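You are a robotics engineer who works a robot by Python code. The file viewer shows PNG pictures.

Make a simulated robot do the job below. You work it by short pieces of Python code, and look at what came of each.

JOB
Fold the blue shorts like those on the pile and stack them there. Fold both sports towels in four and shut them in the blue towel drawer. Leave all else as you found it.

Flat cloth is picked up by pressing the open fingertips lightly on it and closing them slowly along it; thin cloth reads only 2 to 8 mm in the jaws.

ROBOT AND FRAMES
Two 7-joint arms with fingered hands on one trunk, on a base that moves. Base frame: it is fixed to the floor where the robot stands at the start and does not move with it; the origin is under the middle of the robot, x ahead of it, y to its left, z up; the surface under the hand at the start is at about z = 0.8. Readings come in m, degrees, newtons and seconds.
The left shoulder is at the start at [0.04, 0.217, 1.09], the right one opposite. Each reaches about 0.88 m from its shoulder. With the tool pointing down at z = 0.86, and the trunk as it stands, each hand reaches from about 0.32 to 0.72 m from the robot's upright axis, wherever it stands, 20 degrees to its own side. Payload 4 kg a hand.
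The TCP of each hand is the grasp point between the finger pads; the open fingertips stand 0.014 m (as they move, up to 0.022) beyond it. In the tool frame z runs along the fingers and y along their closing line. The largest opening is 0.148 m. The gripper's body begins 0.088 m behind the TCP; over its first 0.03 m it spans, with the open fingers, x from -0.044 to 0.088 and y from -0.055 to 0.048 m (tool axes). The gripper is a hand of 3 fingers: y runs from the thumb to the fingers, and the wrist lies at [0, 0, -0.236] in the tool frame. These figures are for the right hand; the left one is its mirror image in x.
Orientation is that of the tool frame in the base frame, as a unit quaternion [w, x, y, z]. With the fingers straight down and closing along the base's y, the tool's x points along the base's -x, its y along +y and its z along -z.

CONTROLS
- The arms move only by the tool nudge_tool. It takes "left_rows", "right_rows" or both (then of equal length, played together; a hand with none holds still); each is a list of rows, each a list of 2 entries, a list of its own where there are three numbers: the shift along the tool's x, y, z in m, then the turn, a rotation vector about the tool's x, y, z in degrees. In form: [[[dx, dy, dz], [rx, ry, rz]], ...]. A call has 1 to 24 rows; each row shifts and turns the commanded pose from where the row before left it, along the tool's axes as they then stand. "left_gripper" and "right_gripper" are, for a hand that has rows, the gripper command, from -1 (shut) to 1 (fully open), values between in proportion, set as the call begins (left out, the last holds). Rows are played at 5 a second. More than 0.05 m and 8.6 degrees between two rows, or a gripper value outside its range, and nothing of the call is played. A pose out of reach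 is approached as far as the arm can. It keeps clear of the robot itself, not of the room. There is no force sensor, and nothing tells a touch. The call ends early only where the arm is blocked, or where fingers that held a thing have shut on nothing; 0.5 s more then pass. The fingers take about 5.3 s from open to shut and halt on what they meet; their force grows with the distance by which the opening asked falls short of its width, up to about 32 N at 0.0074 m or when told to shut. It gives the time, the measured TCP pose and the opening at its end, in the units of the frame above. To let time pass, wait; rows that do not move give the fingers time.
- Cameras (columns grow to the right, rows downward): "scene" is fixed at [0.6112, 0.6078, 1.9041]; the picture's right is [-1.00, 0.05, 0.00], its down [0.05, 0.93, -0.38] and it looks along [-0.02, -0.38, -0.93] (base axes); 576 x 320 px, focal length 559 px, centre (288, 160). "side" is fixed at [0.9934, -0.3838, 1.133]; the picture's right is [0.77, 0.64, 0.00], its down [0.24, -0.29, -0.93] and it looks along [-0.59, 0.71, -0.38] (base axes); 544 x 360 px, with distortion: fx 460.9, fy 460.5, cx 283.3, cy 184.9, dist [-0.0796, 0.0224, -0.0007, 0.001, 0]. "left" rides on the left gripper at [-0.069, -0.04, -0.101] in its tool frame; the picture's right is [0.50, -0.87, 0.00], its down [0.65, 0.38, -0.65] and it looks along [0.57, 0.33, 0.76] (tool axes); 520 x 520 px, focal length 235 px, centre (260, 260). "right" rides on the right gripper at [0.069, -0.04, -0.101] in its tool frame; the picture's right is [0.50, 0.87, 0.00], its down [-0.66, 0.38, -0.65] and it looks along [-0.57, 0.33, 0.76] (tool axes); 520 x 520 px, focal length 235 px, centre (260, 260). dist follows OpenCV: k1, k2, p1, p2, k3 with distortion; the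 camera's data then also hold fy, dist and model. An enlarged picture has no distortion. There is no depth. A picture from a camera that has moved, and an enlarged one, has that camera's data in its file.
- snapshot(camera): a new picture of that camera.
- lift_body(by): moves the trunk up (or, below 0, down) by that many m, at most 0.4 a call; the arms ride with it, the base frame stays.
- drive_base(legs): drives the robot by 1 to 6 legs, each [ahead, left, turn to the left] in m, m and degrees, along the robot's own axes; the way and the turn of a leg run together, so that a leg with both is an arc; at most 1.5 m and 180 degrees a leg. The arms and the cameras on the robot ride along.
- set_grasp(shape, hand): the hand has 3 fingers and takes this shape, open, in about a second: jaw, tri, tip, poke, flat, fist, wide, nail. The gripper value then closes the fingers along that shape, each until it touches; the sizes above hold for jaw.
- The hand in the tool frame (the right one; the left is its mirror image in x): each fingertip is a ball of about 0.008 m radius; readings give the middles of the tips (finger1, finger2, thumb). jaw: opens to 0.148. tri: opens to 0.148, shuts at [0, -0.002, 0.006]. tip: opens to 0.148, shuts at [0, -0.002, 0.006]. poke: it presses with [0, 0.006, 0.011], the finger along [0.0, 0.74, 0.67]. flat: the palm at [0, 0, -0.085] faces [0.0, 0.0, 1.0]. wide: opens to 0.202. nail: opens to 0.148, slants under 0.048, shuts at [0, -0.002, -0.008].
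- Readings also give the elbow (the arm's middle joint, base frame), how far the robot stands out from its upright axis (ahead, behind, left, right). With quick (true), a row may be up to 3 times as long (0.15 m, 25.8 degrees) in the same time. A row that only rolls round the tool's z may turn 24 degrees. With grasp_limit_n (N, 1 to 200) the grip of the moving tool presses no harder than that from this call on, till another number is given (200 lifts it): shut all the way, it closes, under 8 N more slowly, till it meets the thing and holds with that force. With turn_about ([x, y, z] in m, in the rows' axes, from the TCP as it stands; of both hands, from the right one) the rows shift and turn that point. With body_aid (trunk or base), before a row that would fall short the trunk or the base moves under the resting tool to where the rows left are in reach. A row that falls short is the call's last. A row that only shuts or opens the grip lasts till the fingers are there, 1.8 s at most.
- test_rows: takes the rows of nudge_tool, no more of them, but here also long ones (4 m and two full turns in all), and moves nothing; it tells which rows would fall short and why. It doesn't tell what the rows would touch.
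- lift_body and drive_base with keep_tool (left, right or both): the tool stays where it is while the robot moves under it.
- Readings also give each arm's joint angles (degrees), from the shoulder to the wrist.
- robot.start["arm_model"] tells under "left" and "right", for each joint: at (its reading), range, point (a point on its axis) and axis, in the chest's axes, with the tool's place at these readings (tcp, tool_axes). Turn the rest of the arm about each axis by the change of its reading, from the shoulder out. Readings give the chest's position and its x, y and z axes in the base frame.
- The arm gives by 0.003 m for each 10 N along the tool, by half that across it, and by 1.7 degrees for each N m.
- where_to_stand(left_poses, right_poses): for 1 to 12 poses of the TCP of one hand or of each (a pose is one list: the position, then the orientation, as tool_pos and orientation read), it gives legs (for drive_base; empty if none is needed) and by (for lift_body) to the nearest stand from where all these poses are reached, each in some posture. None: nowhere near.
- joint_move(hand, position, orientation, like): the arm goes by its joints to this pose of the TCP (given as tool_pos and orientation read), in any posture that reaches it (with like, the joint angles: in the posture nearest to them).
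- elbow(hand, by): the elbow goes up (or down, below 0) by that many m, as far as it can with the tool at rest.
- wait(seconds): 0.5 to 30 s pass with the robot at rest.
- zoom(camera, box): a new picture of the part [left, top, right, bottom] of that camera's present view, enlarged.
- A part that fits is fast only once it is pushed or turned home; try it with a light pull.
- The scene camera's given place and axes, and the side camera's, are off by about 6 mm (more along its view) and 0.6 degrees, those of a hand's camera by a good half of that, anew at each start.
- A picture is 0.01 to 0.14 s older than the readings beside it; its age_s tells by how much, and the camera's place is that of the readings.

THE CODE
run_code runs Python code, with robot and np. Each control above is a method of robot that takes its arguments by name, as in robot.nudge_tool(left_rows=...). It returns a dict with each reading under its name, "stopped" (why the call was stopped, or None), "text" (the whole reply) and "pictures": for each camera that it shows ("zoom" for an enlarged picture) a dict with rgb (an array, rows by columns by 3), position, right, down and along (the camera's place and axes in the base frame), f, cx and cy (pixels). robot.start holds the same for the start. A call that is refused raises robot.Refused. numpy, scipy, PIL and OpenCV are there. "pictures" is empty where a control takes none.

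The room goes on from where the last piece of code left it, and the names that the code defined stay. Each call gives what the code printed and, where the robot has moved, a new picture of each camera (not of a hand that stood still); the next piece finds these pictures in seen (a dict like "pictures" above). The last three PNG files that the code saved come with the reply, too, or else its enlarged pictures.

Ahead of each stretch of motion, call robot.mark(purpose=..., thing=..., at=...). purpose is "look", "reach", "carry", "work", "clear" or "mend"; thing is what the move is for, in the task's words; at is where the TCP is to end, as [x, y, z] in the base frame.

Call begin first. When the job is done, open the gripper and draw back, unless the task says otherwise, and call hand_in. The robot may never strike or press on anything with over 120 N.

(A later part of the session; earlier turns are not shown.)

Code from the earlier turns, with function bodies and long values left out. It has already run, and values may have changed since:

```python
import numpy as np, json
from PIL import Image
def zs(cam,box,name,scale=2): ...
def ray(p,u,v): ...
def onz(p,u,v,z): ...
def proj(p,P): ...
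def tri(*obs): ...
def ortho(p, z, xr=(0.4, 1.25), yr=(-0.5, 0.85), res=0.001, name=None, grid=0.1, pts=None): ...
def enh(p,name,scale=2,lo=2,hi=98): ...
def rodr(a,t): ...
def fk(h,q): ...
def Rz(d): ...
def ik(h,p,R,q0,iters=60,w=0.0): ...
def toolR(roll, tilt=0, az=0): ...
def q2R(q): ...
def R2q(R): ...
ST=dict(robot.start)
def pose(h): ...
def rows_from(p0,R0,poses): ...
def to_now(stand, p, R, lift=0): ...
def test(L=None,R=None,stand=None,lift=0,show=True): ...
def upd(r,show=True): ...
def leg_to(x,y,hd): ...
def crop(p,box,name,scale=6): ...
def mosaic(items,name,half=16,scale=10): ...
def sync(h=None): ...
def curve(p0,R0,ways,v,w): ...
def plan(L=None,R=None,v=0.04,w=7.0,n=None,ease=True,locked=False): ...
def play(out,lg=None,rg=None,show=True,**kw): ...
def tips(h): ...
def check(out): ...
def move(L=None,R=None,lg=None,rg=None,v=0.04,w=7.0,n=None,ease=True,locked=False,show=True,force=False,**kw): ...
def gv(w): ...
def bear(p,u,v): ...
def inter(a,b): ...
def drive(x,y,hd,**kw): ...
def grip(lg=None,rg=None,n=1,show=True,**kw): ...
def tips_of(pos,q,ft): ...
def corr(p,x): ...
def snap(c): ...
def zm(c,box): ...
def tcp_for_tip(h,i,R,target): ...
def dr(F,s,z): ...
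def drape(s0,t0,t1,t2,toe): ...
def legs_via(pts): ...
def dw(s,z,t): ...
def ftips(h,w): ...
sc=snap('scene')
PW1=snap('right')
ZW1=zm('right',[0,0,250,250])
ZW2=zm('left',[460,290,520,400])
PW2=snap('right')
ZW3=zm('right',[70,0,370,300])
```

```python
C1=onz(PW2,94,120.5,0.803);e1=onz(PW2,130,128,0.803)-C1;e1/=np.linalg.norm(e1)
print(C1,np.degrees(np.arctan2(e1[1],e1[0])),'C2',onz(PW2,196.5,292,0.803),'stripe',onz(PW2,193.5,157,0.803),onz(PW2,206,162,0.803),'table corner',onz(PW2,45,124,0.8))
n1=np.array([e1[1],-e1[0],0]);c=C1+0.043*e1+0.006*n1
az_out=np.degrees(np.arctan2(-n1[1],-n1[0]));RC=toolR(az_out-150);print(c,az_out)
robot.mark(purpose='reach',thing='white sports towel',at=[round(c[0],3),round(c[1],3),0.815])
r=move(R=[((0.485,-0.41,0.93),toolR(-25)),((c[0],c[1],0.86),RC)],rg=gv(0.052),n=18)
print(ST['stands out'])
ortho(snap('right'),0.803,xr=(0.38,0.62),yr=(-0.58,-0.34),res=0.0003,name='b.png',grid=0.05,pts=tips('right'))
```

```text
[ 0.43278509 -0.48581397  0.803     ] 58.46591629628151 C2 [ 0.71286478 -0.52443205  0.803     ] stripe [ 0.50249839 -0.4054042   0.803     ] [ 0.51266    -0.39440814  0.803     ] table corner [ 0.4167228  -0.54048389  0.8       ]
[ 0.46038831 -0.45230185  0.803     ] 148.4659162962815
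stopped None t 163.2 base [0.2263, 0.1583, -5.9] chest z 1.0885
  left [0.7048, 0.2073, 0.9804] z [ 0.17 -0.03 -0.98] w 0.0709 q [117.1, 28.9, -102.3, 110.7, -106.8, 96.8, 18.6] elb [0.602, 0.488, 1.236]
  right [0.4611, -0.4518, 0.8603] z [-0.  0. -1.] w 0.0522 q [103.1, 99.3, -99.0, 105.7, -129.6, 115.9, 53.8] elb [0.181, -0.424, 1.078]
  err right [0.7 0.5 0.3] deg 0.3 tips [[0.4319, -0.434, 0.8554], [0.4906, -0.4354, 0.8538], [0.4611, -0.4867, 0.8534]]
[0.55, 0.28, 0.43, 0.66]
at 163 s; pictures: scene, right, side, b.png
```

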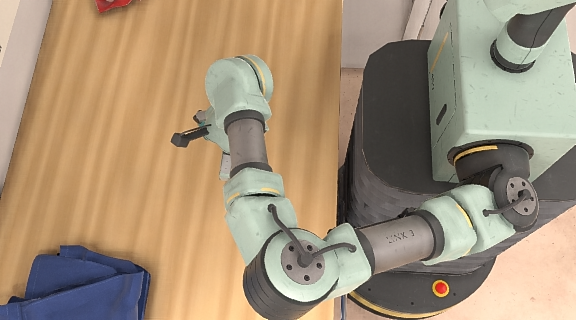

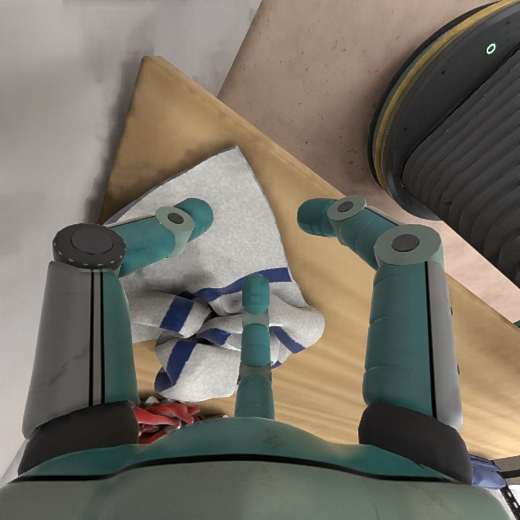

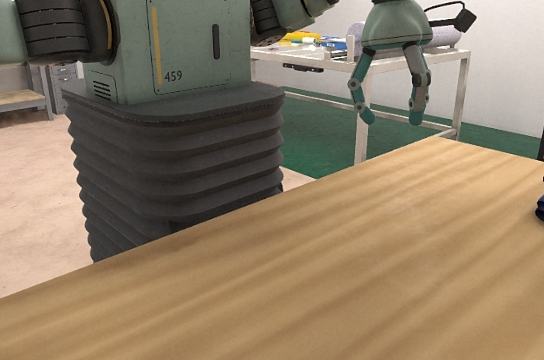

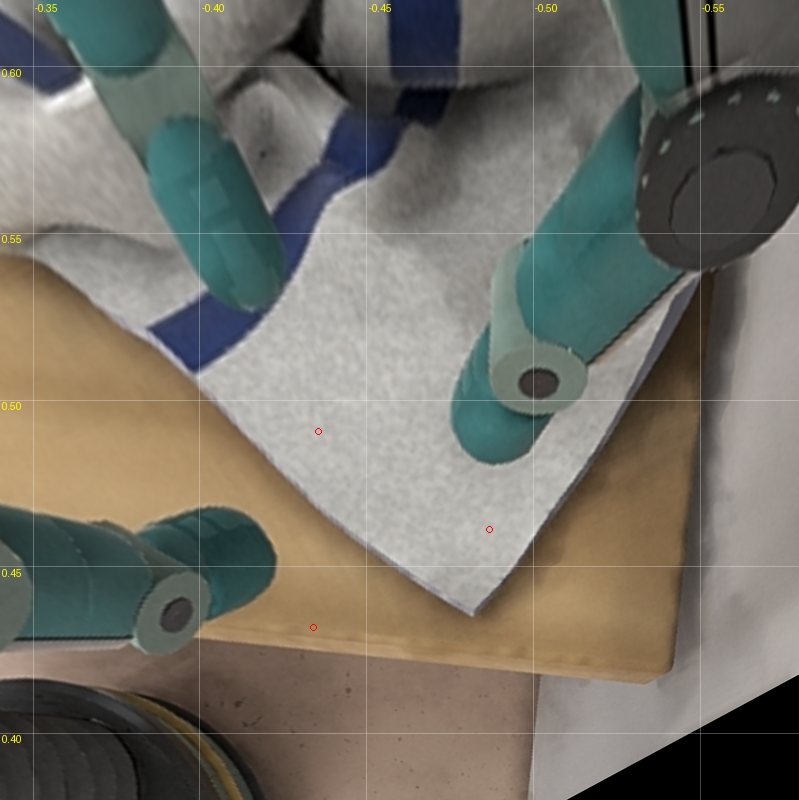

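```python
robot.mark(purpose='work',thing='white sports towel',at=[0.46,-0.453,0.8135])
r=move(R=[((0.4595,-0.454,0.83),RC),((0.4595,-0.454,0.8138),RC)],v=0.012)
r=grip(rg=-1,n=2,grasp_limit_n=16)
p=zs('right',[150,130,370,350],'b.png',1.6)
```

```text
stopped None t 164.7 base [0.2263, 0.1583, -5.9] chest z 1.0886
  left [0.7045, 0.2077, 0.9805] z [ 0.17 -0.03 -0.98] w 0.0709 q [117.1, 28.8, -102.4, 110.7, -106.8, 96.8, 18.6] elb [0.602, 0.487, 1.236]
  right [0.4603, -0.4527, 0.8173] z [ 0. -0. -1.] w 0.0529 q [100.9, 99.4, -105.3, 105.3, -125.5, 103.6, 59.8] elb [0.18, -0.424, 1.076]
  err right [0.8 1.3 3.5] deg 0.2 tips [[0.4311, -0.4348, 0.8121], [0.4897, -0.4376, 0.8127], [0.4603, -0.4876, 0.8106]]
stopped None t 167.7 base [0.2263, 0.1583, -5.9] chest z 1.0885
  left [0.7046, 0.2075, 0.9805] z [ 0.17 -0.03 -0.98] w 0.0709 q [117.1, 28.8, -102.4, 110.7, -106.8, 96.8, 18.6] elb [0.602, 0.487, 1.236]
  right [0.4603, -0.4537, 0.8165] z [-0. -0. -1.] w 0.0065 q [100.8, 99.4, -105.4, 105.2, -125.6, 103.6, 59.7] elb [0.18, -0.424, 1.076]
  tips right [[0.0072, 0.004, 0.0063], [-0.0087, 0.0057, 0.0027], [-0.0003, -0.0091, 0.0052]] err [0.8 0.3 2.7]
at 168 s; pictures: scene, right, side, b.png
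```

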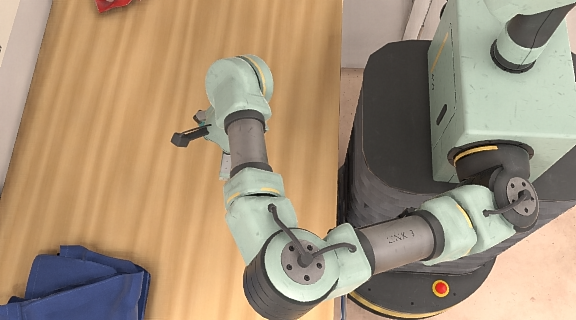

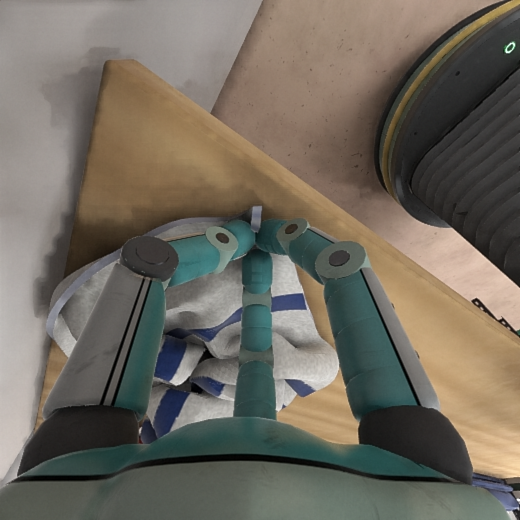

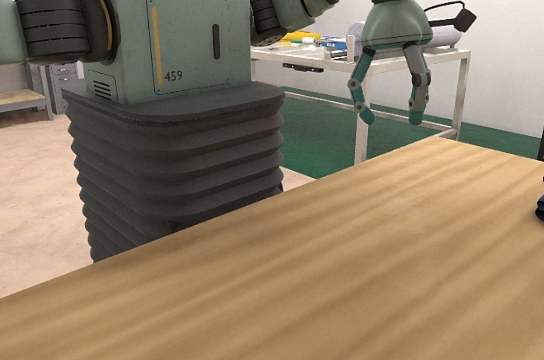

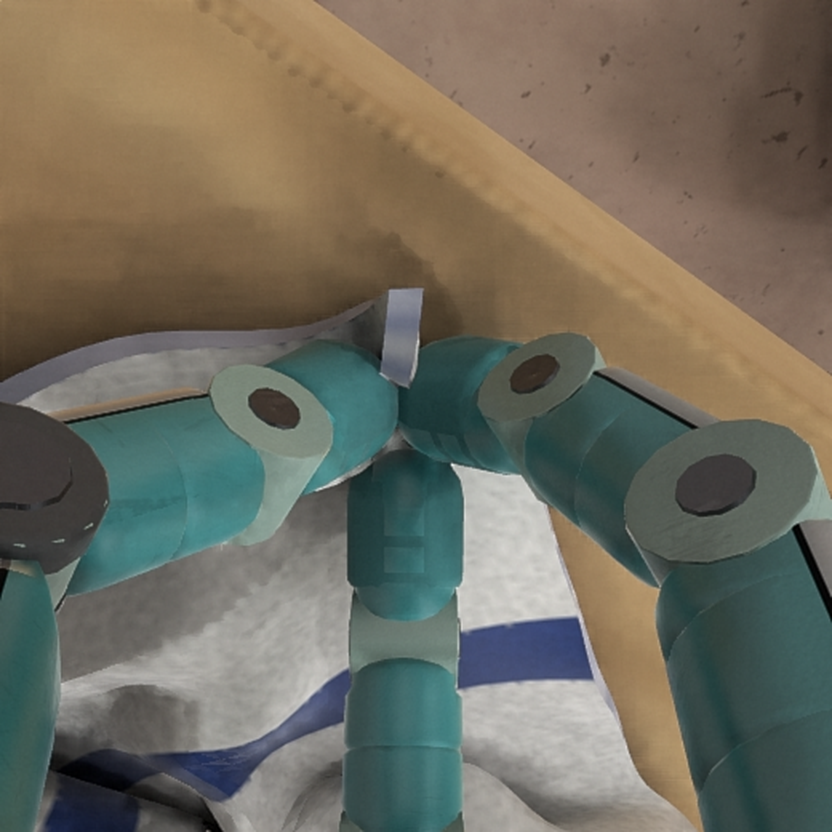

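```python
robot.mark(purpose='carry',thing='white sports towel',at=[0.57,-0.33,1.08])
r=move(R=[((0.47,-0.448,0.85),RC),((0.52,-0.41,0.95),toolR(10)),((0.57,-0.35,1.08),toolR(25,15,-20))],v=0.02)
```

```text
stopped None t 172.2 base [0.2263, 0.1583, -5.9] chest z 1.0897
  left [0.7047, 0.2073, 0.9804] z [ 0.17 -0.02 -0.98] w 0.0709 q [117.0, 28.9, -102.4, 110.9, -106.9, 96.7, 18.8] elb [0.602, 0.488, 1.237]
  right [0.5706, -0.3484, 1.08] z [ 0.24 -0.09 -0.97] w 0.0061 q [123.7, 77.5, -85.6, 108.1, -141.1, 146.9, 31.1] elb [0.299, -0.42, 1.152]
  err right [0.6 1.6 0. ] deg 0.1 tips [[0.5647, -0.348, 1.0706], [0.5767, -0.3398, 1.078], [0.5758, -0.3569, 1.0767]]
at 172 s; pictures: scene, right, side
```

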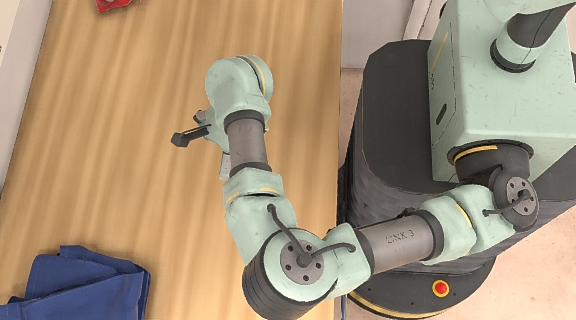

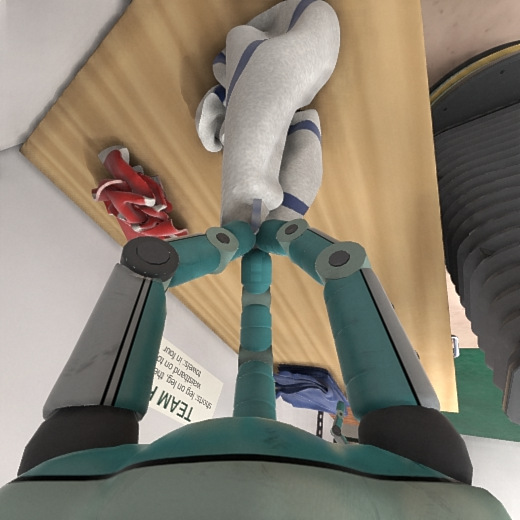

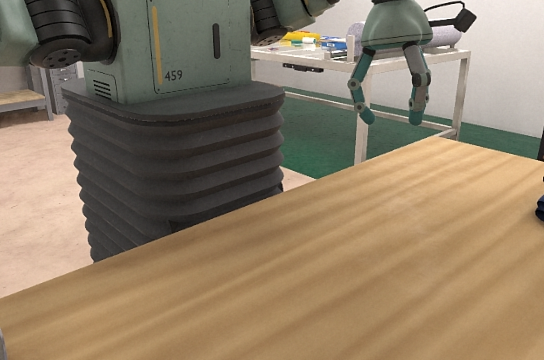

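```python
robot.mark(purpose='carry',thing='white sports towel',at=[0.70,0.02,1.37])
r=move(R=[((0.64,-0.22,1.27),toolR(50,45,0)),((0.70,0.02,1.37),toolR(70,65,15))],L=[((0.70,0.28,0.99),toolR(70,25,-70)),((0.70,0.30,0.98),toolR(90,40,-85))],v=0.035,w=6,locked=True)
```

```text
stopped None t 176.9 base [0.2263, 0.1583, -5.9] chest z 1.0888
  left [0.6998, 0.3006, 0.9797] z [ 0.05 -0.64 -0.77] w 0.0709 q [98.1, 63.8, -86.4, 113.5, -83.2, 75.0, 31.5] elb [0.505, 0.662, 1.118]
  right [0.7003, 0.0222, 1.3699] z [ 0.88  0.23 -0.43] w 0.005 q [128.0, 31.2, -59.9, 102.6, -137.8, 113.8, 52.3] elb [0.475, -0.254, 1.302]
  err left [-0.2  0.6 -0.3] deg 0.2 tips [[0.6802, 0.3252, 0.9495], [0.6774, 0.2685, 0.9979], [0.7431, 0.2981, 0.9772]]
  err right [ 0.3  2.2 -0.1] deg 0.4 tips [[0.7024, 0.0213, 1.3603], [0.7008, 0.0274, 1.3719], [0.7085, 0.0188, 1.3734]]
at 177 s; pictures: scene, right, left, side
```

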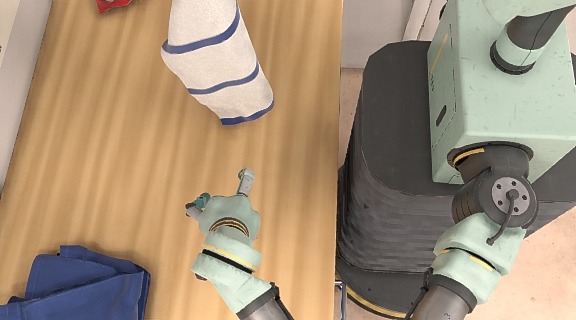

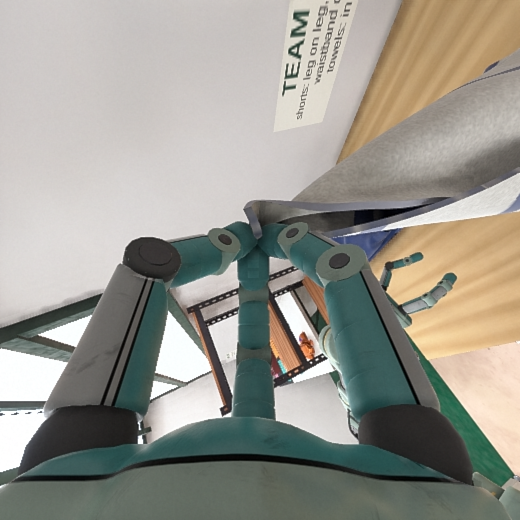

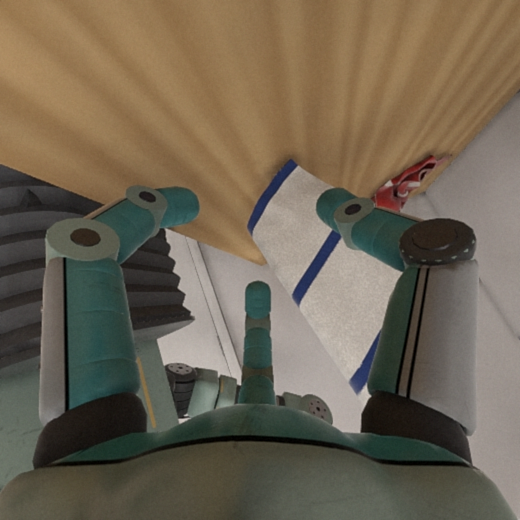

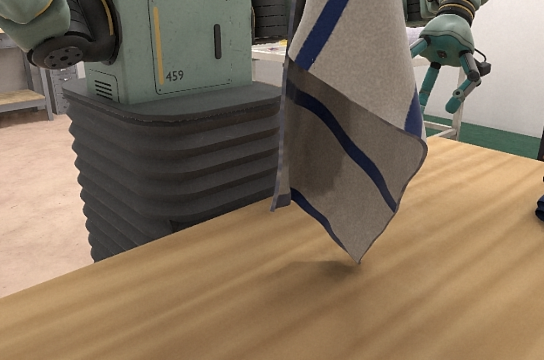

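```python
r=upd(robot.wait(seconds=1.5),False)
sd=snap('side');sc=snap('scene');pl=snap('left')
Image.fromarray(sd['rgb']).crop((230,0,480,300)).resize((1000,1200),Image.LANCZOS).save('a.png')
Image.fromarray(sc['rgb']).crop((130,0,330,150)).resize((1200,900),Image.LANCZOS).save('b.png')
Image.fromarray(pl['rgb']).crop((200,120,480,420)).resize((1120,1200),Image.LANCZOS).save('c.png')
```

```text
at 182 s; pictures: scene, side, a.png, b.png, c.png
```

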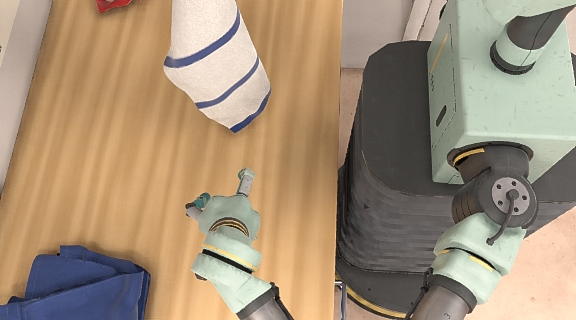

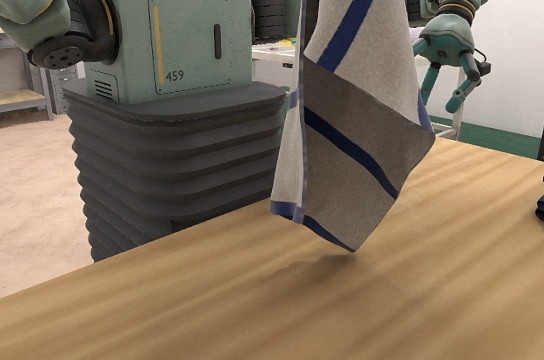

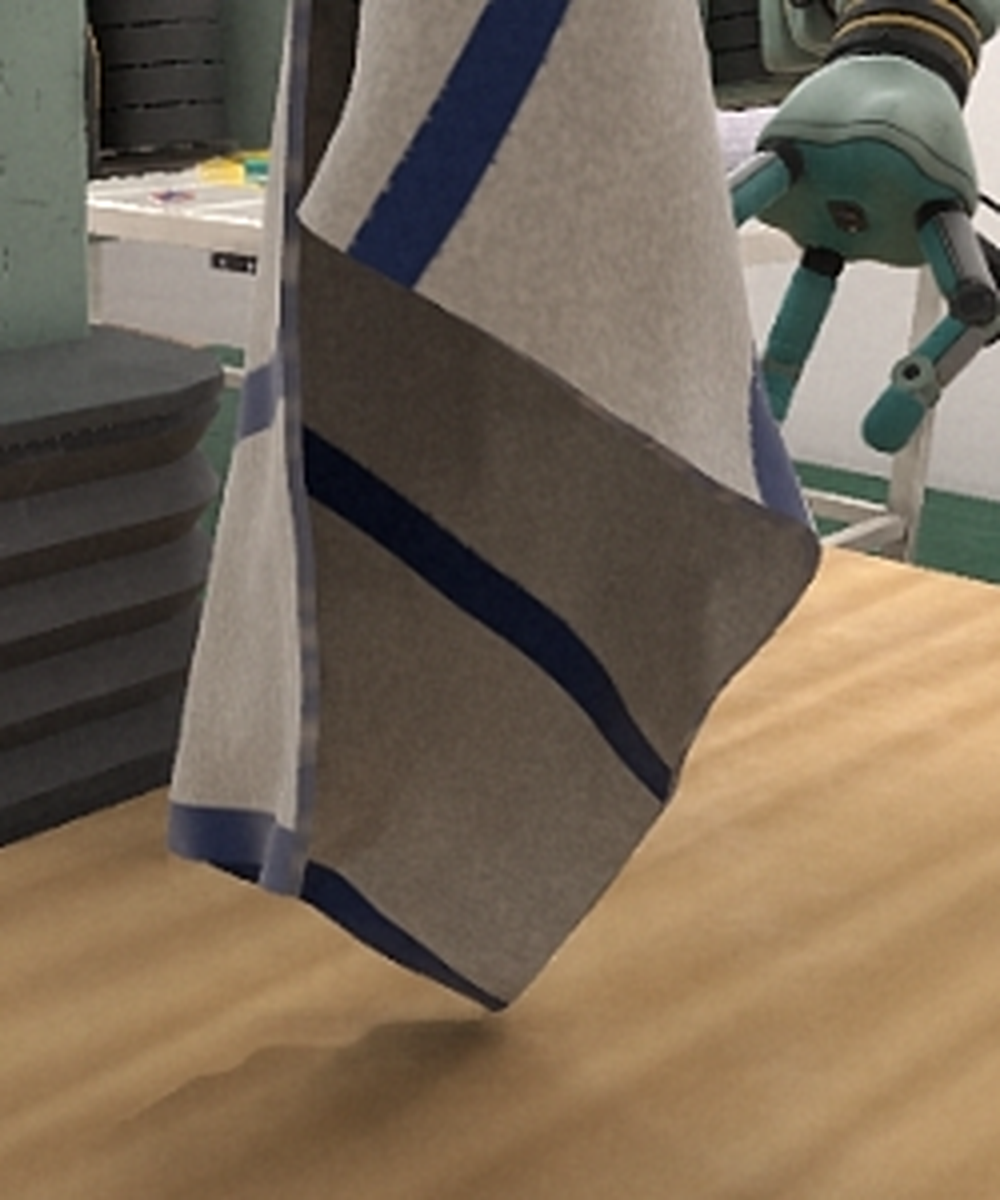

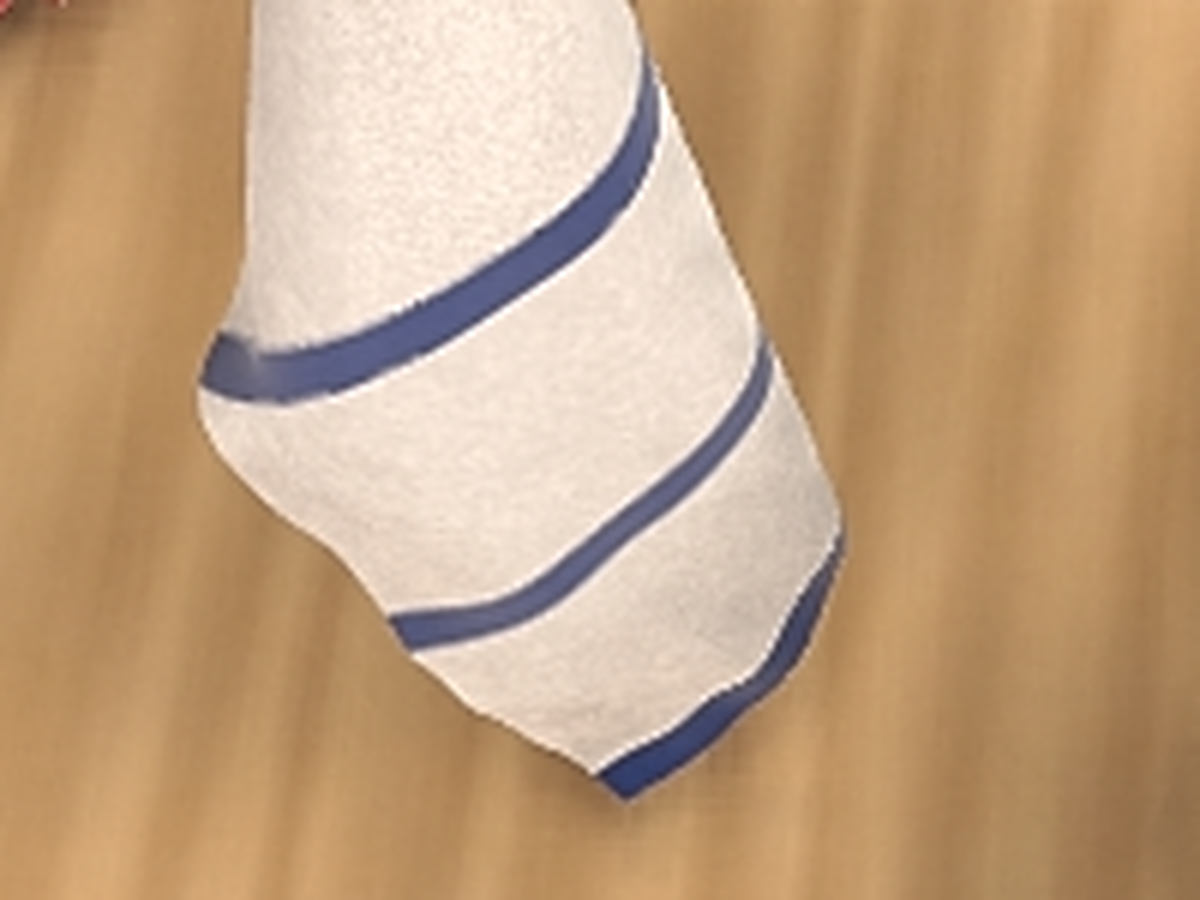

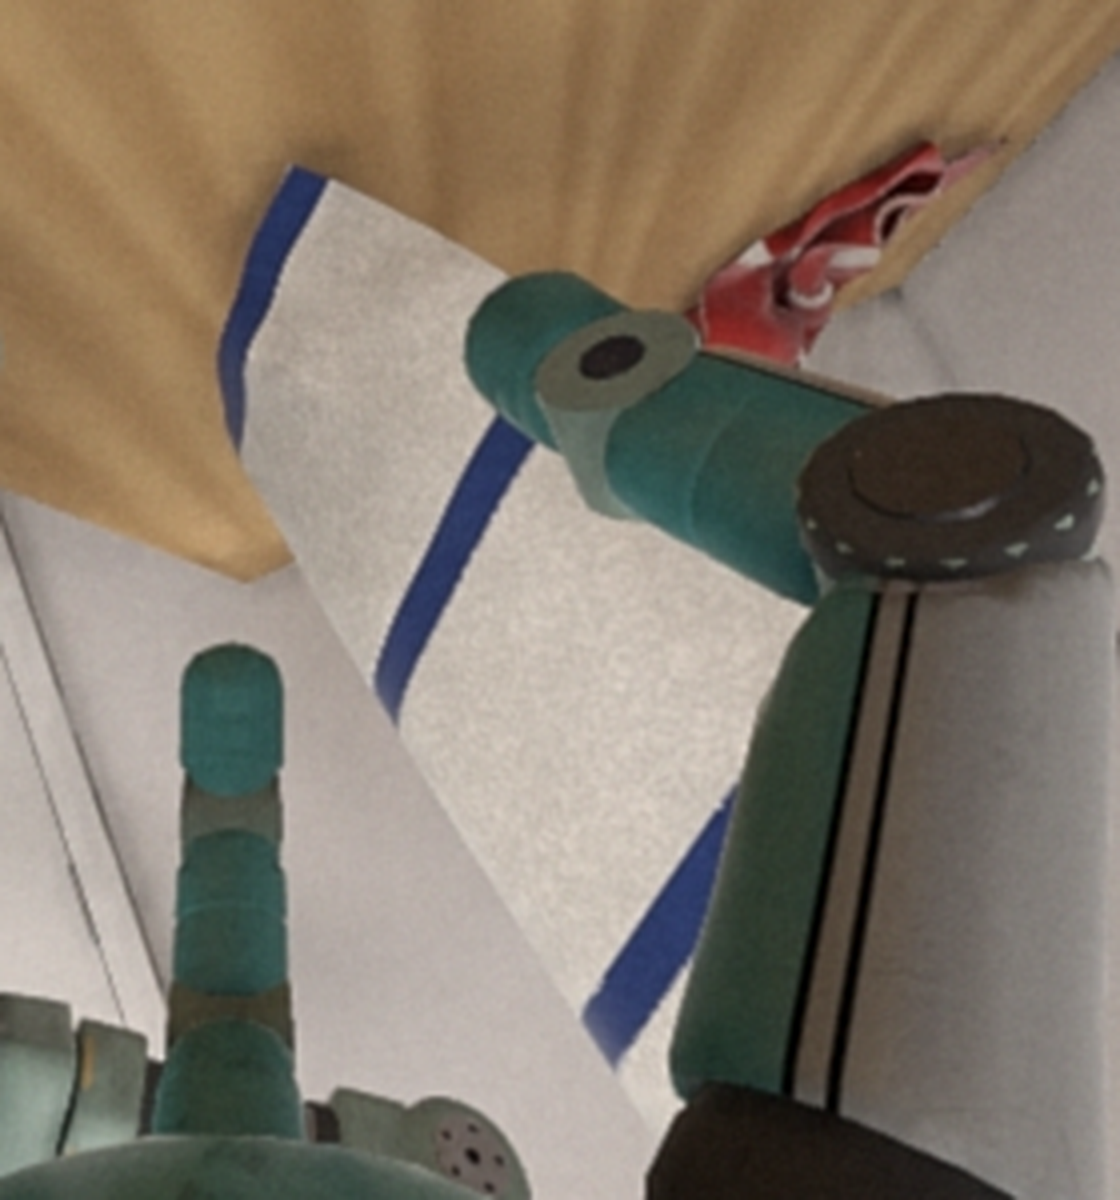

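```python
C4,e=tri((sd,230+503/4,1008/4),(sc,130+627/6,798/6),(pl,200+295/4,120+165/4));top=pose('right')[0]
print(C4,e,'diag',np.linalg.norm(C4-top))
def onsphere(p,u_,v_,c,rad):
    o,d=ray(p,u_,v_);b=(o-c)@d;q=np.sqrt(b*b-((o-c)@(o-c)-rad*rad));return o+d*(-b-q),o+d*(-b+q)
for L_ in (0.47,0.485,0.5): print(L_,onsphere(sd,230+300/4,895/4,top,L_))
print(onsphere(sd,230+300/4,215/4,top,0.29))
for tl,p in[(25,(0.70,0.03,1.37)),(15,(0.68,0.03,1.37)),(0,(0.66,0.03,1.37))]:
    for lift in(0,0.12):
        r=test(R=[((0.69,0.03,1.37),toolR(120,40,10)),(p,toolR(195,tl,5))],stand=ST['robot x, y, heading'],lift=lift,show=False);print(tl,lift,r['text'].split('\n')[0][:200])
```

```text
[0.71101272 0.09544673 0.80562565] [0.0013345108210116715, 0.0018387165898677237, 0.0007523428248123275] diag 0.5691074234602632
0.47 (array([ 0.89605019, -0.2626155 ,  1.05130757]), array([ 0.7226975 , -0.03413488,  0.90382146]))
0.485 (array([ 0.91731725, -0.29064571,  1.0694013 ]), array([ 0.70143044, -0.00610467,  0.88572773]))
0.5 (array([ 0.93555146, -0.31467858,  1.08491472]), array([0.68319623, 0.0179282 , 0.87021432]))
code70:5: RuntimeWarning: invalid value encountered in sqrt
  o,d=ray(p,u_,v_);b=(o-c)@d;q=np.sqrt(b*b-((o-c)@(o-c)-rad*rad));return o+d*(-b-q),o+d*(-b+q)
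(array([nan, nan, nan]), array([nan, nan, nan]))
25 0 every row is in reach
25 0.12 every row is in reach
15 0 every row is in reach
15 0.12 every row is in reach
0 0 right hand would fall short: row 2 (row 2: joint 3, 6 at its end (1 is at the shoulder); short by 0.007 m and 23.0 degrees; the last pose is in reach with the trunk moved by 0.1 m; with body_aid the r
0 0.12 every row is in reach
at 185 s; pictures: scene, side
```

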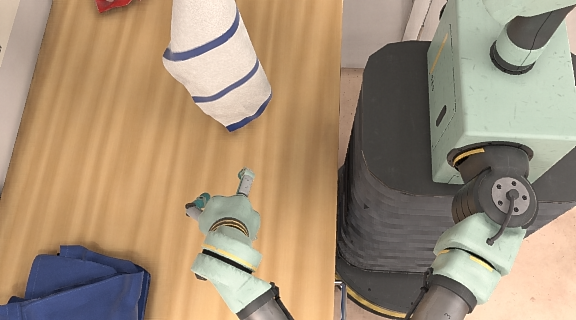

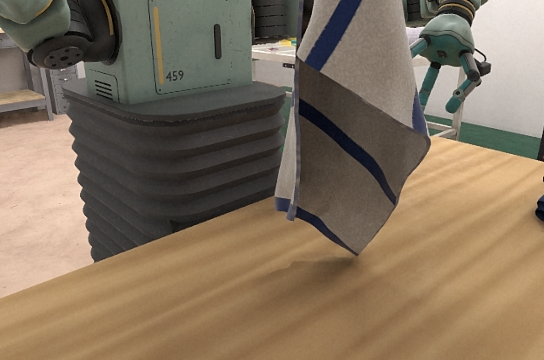

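```python
robot.mark(purpose='work',thing='white sports towel',at=[0.70,0.02,1.36])
r=move(R=[((0.70,0.02,1.395),toolR(125,42,10)),((0.70,0.02,1.39),toolR(195,22,5))],w=5.5)
r=upd(robot.wait(seconds=1.0),False)
r=move(R=[((0.70,0.02,1.36),toolR(195,22,5))],v=0.008)
sd=snap('side');sc=snap('scene');pl=snap('left')
Image.fromarray(sd['rgb']).crop((230,0,480,300)).resize((1000,1200),Image.LANCZOS).save('a.png')
Image.fromarray(sc['rgb']).crop((130,0,330,150)).resize((1200,900),Image.LANCZOS).save('b.png')
Image.fromarray(pl['rgb']).crop((200,120,480,420)).resize((1120,1200),Image.LANCZOS).save('c.png')
```

```text
stopped None t 192.0 base [0.2263, 0.1583, -5.9] chest z 1.0888
  left [0.6999, 0.3006, 0.9798] z [ 0.05 -0.64 -0.77] w 0.0709 q [98.1, 63.7, -86.4, 113.5, -83.2, 75.0, 31.6] elb [0.505, 0.662, 1.118]
  right [0.7009, 0.0215, 1.3894] z [ 0.37  0.03 -0.93] w 0.0047 q [151.0, 1.6, -113.2, 29.3, -107.3, 146.6, -139.7] elb [0.434, -0.064, 1.404]
  err right [ 0.9  1.5 -0.6] deg 0.2 tips [[0.7058, 0.0163, 1.3858], [0.6954, 0.0211, 1.3862], [0.7016, 0.0297, 1.3847]]
stopped None t 195.0 base [0.2263, 0.1583, -5.9] chest z 1.0888
  left [0.7, 0.3008, 0.9798] z [ 0.05 -0.64 -0.77] w 0.0709 q [98.1, 63.7, -86.4, 113.5, -83.2, 75.0, 31.6] elb [0.505, 0.662, 1.118]
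  right [0.7, 0.0214, 1.3597] z [ 0.37  0.03 -0.93] w 0.0047 q [149.3, 9.6, -103.7, 47.8, -105.7, 136.3, -121.0] elb [0.434, -0.114, 1.4]
  err right [ 0.   1.4 -0.3] deg 0.2 tips [[0.7049, 0.0162, 1.3561], [0.6945, 0.021, 1.3565], [0.7006, 0.0296, 1.3549]]
at 195 s; pictures: scene, right, side, a.png, b.png, c.png
```

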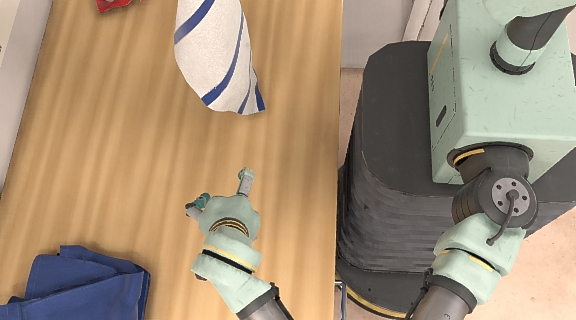

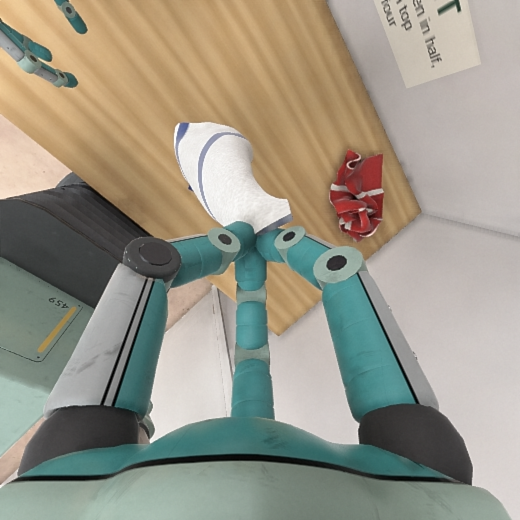

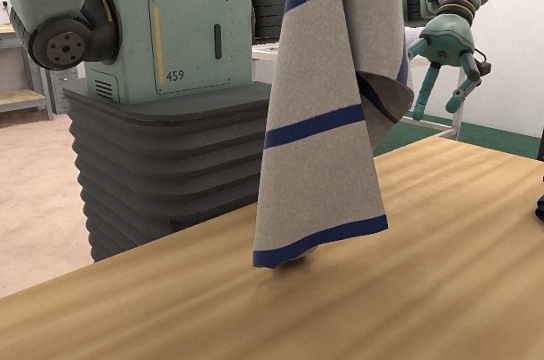

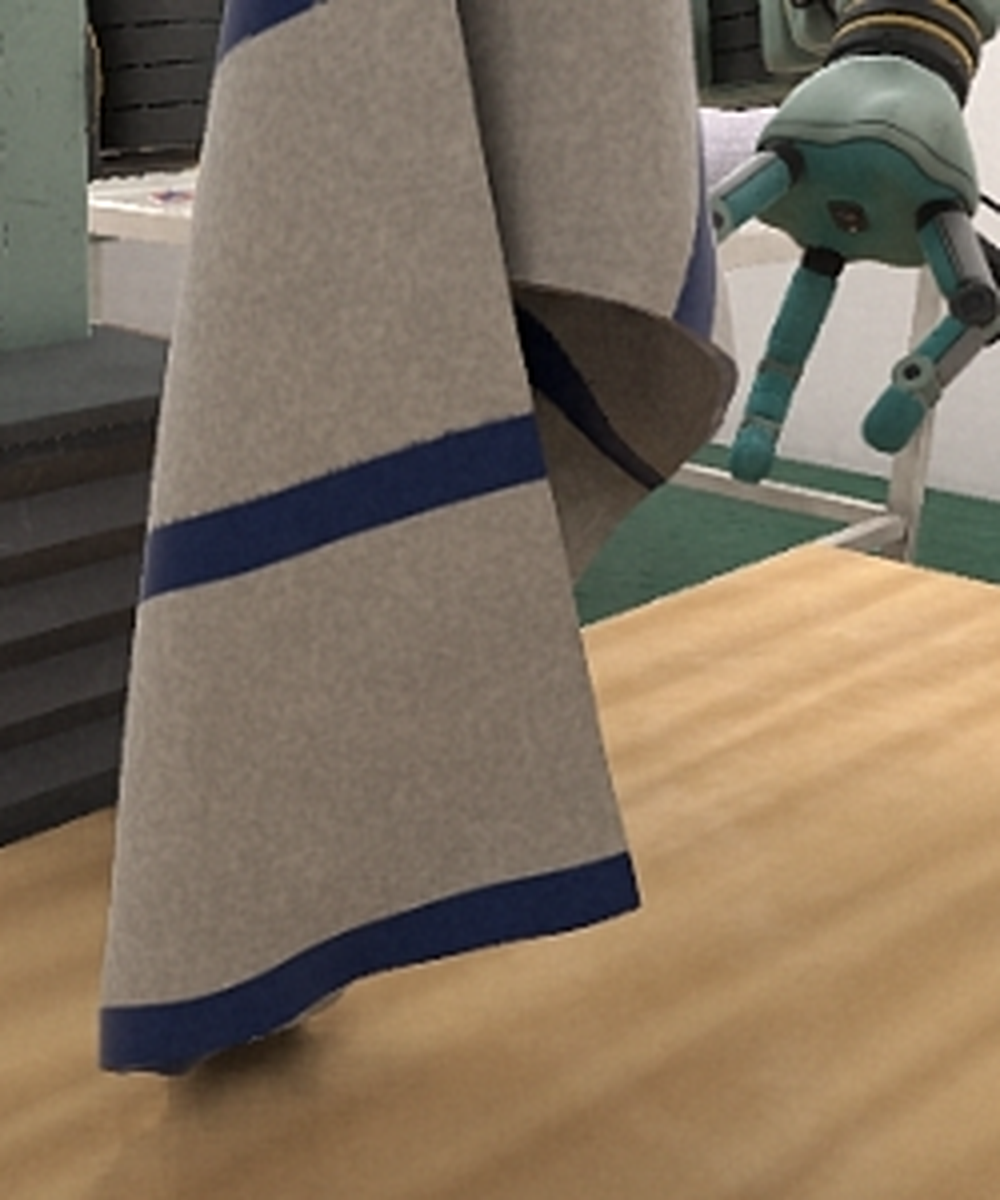

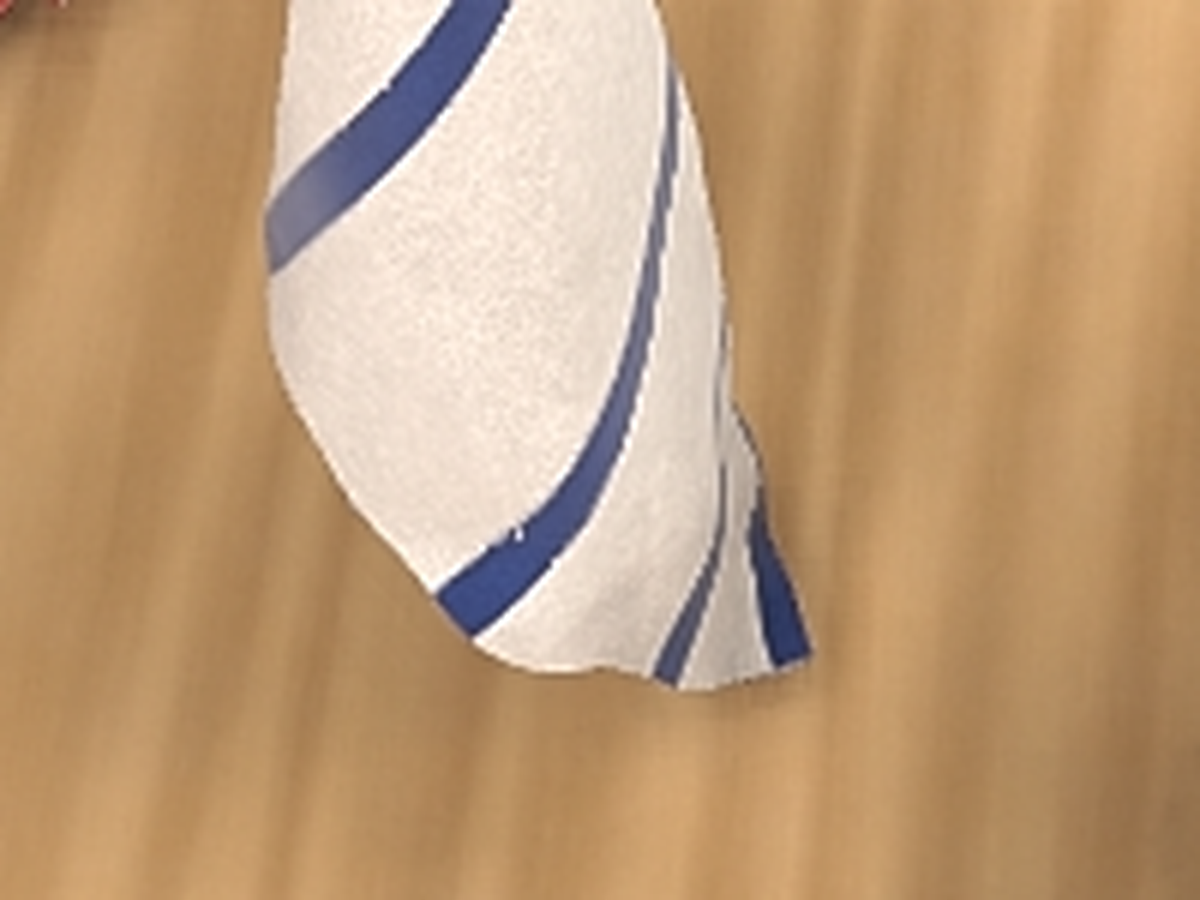

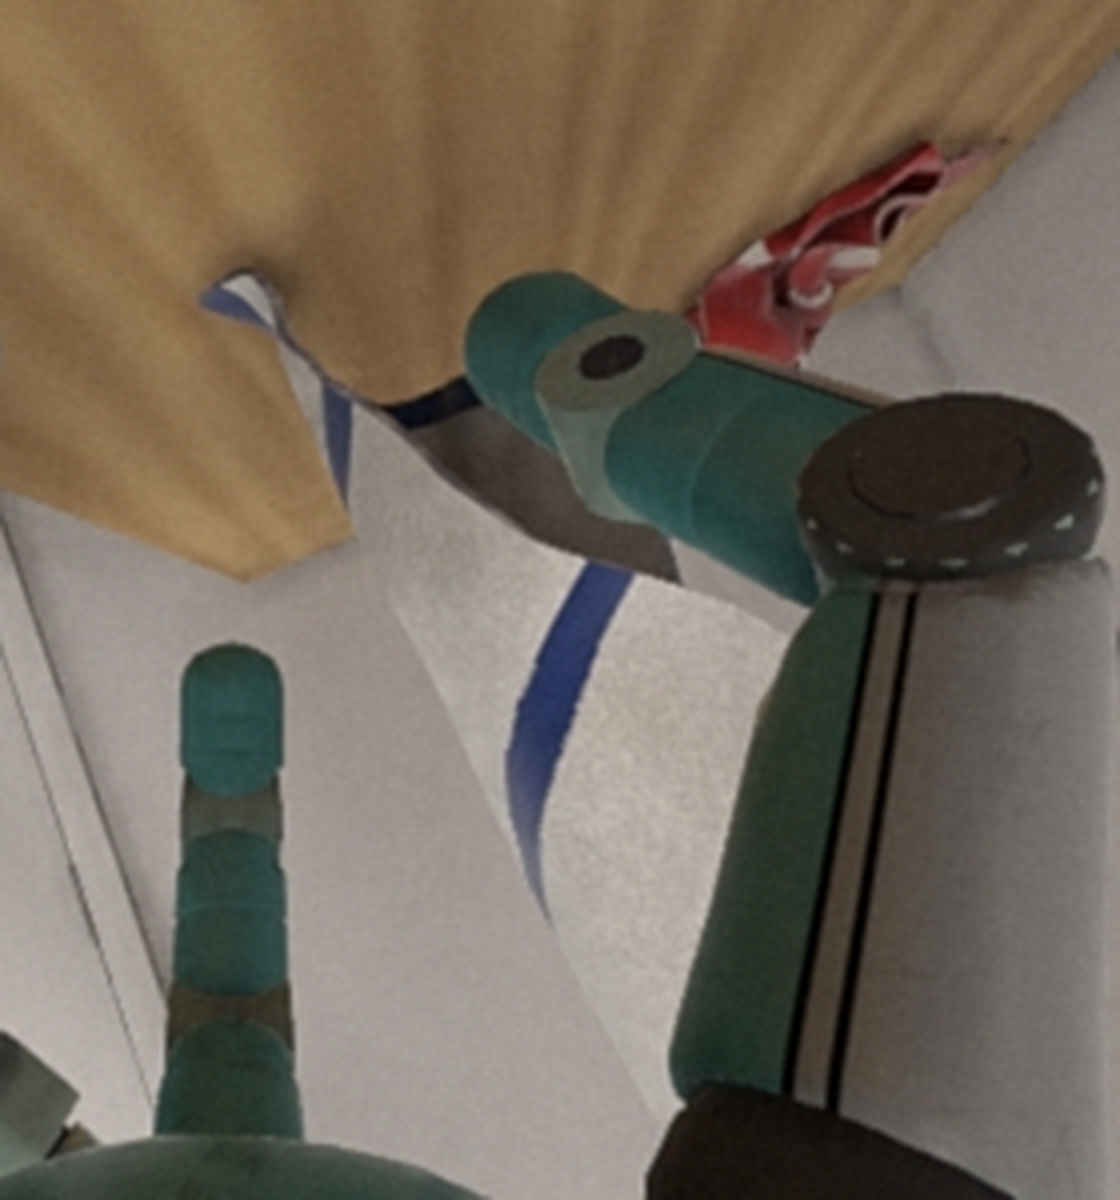

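```python
top=pose('right')[0]
C3=onsphere(sd,230+641/4,907/4,top,0.485)[1];print(C3)
print('stripe pt',tri((sd,230+345/4,985/4),(pl,200+385/4,120+408/4)))
RG=toolR(65,62,-115);zt=RG[:,2]
pre=C3+[0,0,0.02]-0.07*zt;print(pre)
robot.mark(purpose='reach',thing='white sports towel',at=(C3+[0,0,0.02]).round(3).tolist())
r=move(L=[((0.775,0.16,0.96),toolR(72,55,-105)),(pre,RG)],lg=gv(0.06),v=0.025)
sd=snap('side');pl=snap('left')
Image.fromarray(sd['rgb']).crop((230,50,544,300)).resize((1256,1000),Image.LANCZOS).save('a.png')
Image.fromarray(pl['rgb']).resize((1040,1040),Image.LANCZOS).save('c.png')
```

```text
[0.77744289 0.05756932 0.88229097]
stripe pt (array([ 0.70347872, -0.0014761 ,  0.86606479]), [0.013484883051611912, 0.01348488305161182])
[0.80356338 0.11358488 0.93515398]
stopped None t 197.7 base [0.2263, 0.1583, -5.9] chest z 1.0902
  left [0.8044, 0.1138, 0.9353] z [-0.37 -0.8  -0.47] w 0.0594 q [83.4, 22.2, -83.2, 52.9, -64.6, 95.6, -24.1] elb [0.645, 0.443, 1.054]
  right [0.6994, 0.021, 1.36] z [ 0.37  0.03 -0.93] w 0.0047 q [149.3, 9.9, -103.3, 48.6, -105.7, 136.1, -120.2] elb [0.433, -0.116, 1.401]
  err left [0.8 0.2 0.1] deg 0.4 tips [[0.7913, 0.1304, 0.9031], [0.7798, 0.103, 0.9607], [0.8367, 0.0929, 0.9324]]
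at 198 s; pictures: scene, left, side, a.png, c.png
```

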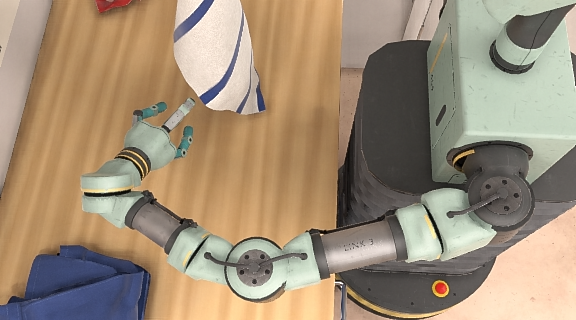

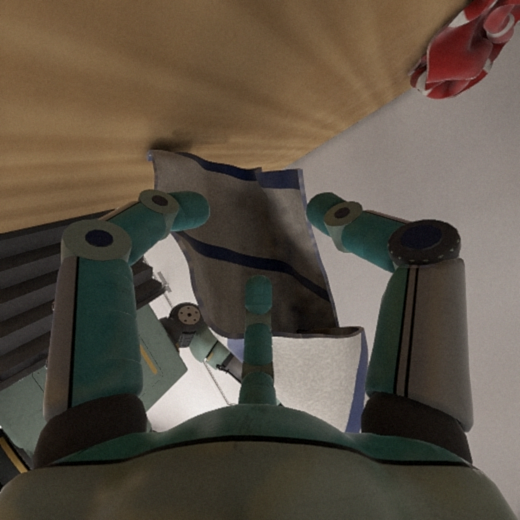

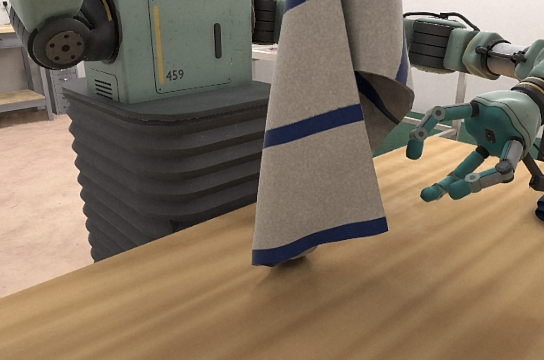

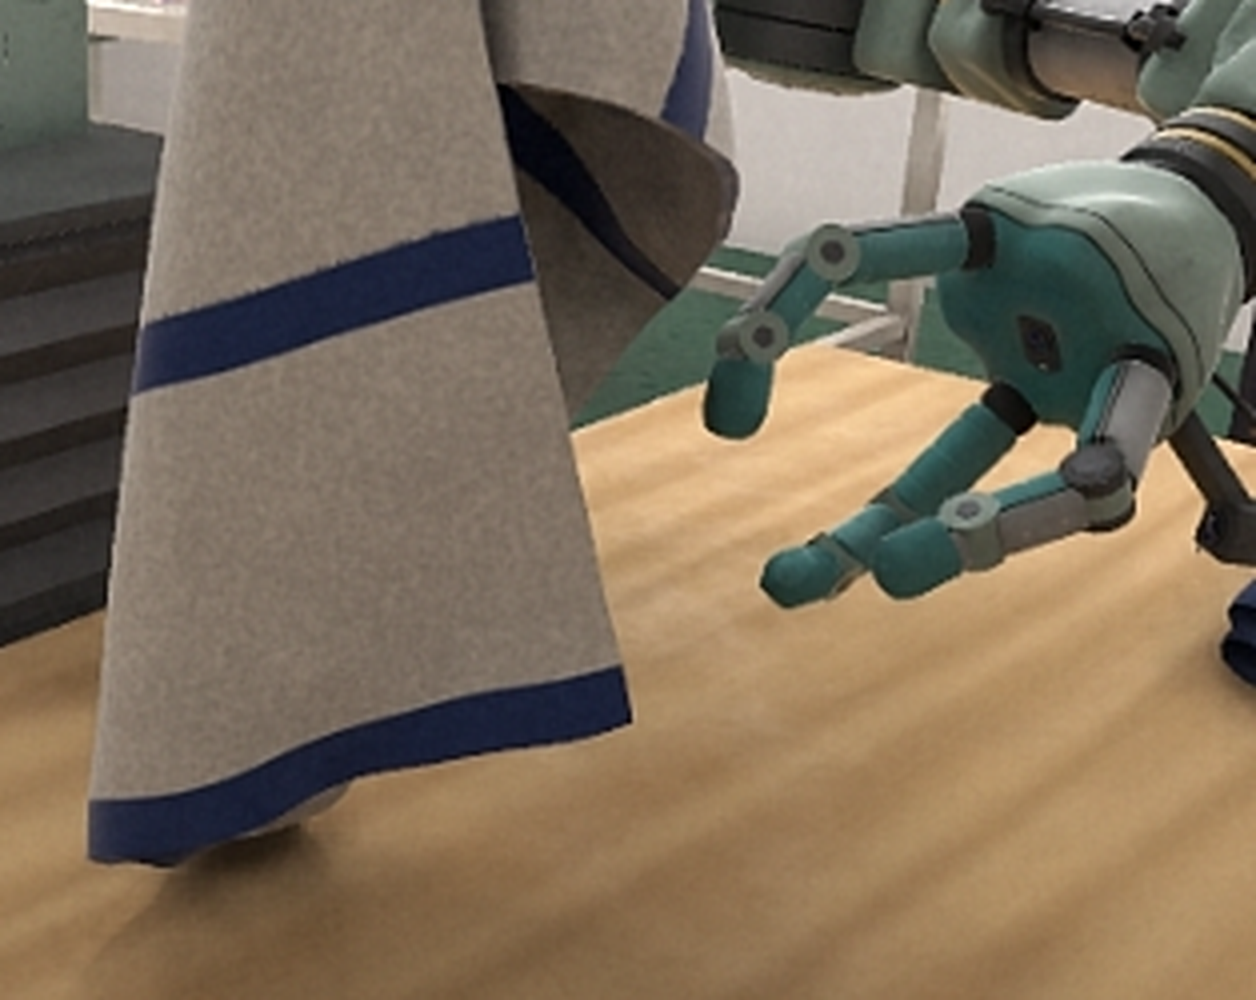

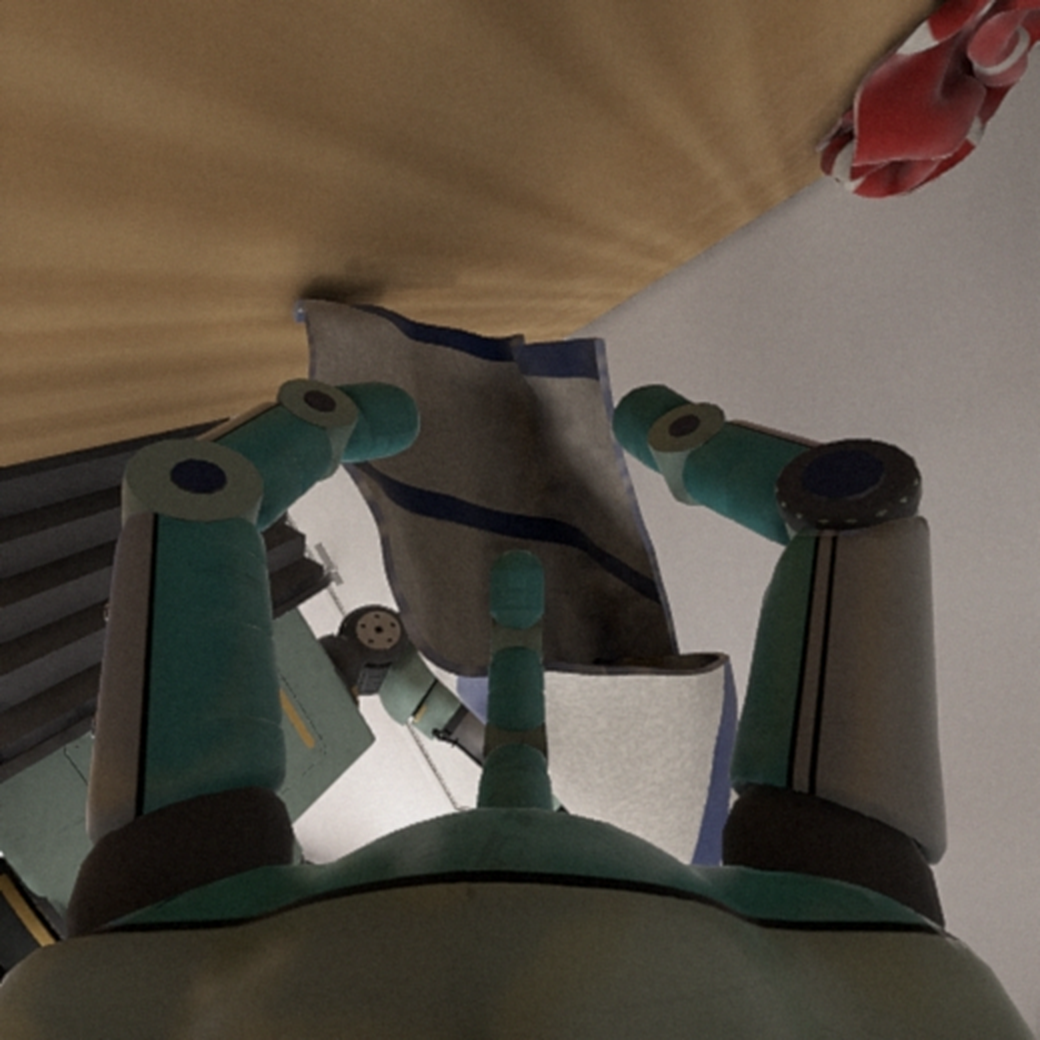

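```python
C3,e=tri((sd,230+633/4,50+721/4),(pl,301,169.5));print(C3,e,'L',np.linalg.norm(C3-top))
Pw,e=tri((sd,230+350/4,50+780/4),(pl,261,168));print(Pw,e)
Ps,e=tri((sd,230+535/4,50+281/4),(pl,654/2,582/2));print(Ps,e)
ds=(Pw-C3)/np.linalg.norm(Pw-C3);dl=(Ps-C3)/np.linalg.norm(Ps-C3);print(ds,dl,np.degrees(np.arctan2(ds[1],ds[0])))
```

```text
[0.79556646 0.01645176 0.8998664 ] [0.0007200688825542146, 0.0007200688825539091] L 0.4696853927068652
[ 0.73222744 -0.02143812  0.87266021] [0.0027995934971151034, 0.0027995934971151585]
[0.76239312 0.00616983 1.01738078] [0.0011941059227919054, 0.0011941059227916634]
[-0.80520868 -0.48168181 -0.34586358] [-0.2707165  -0.0839074   0.95899537] -149.1118231294322
at 198 s; pictures: none, as the robot has not moved
```

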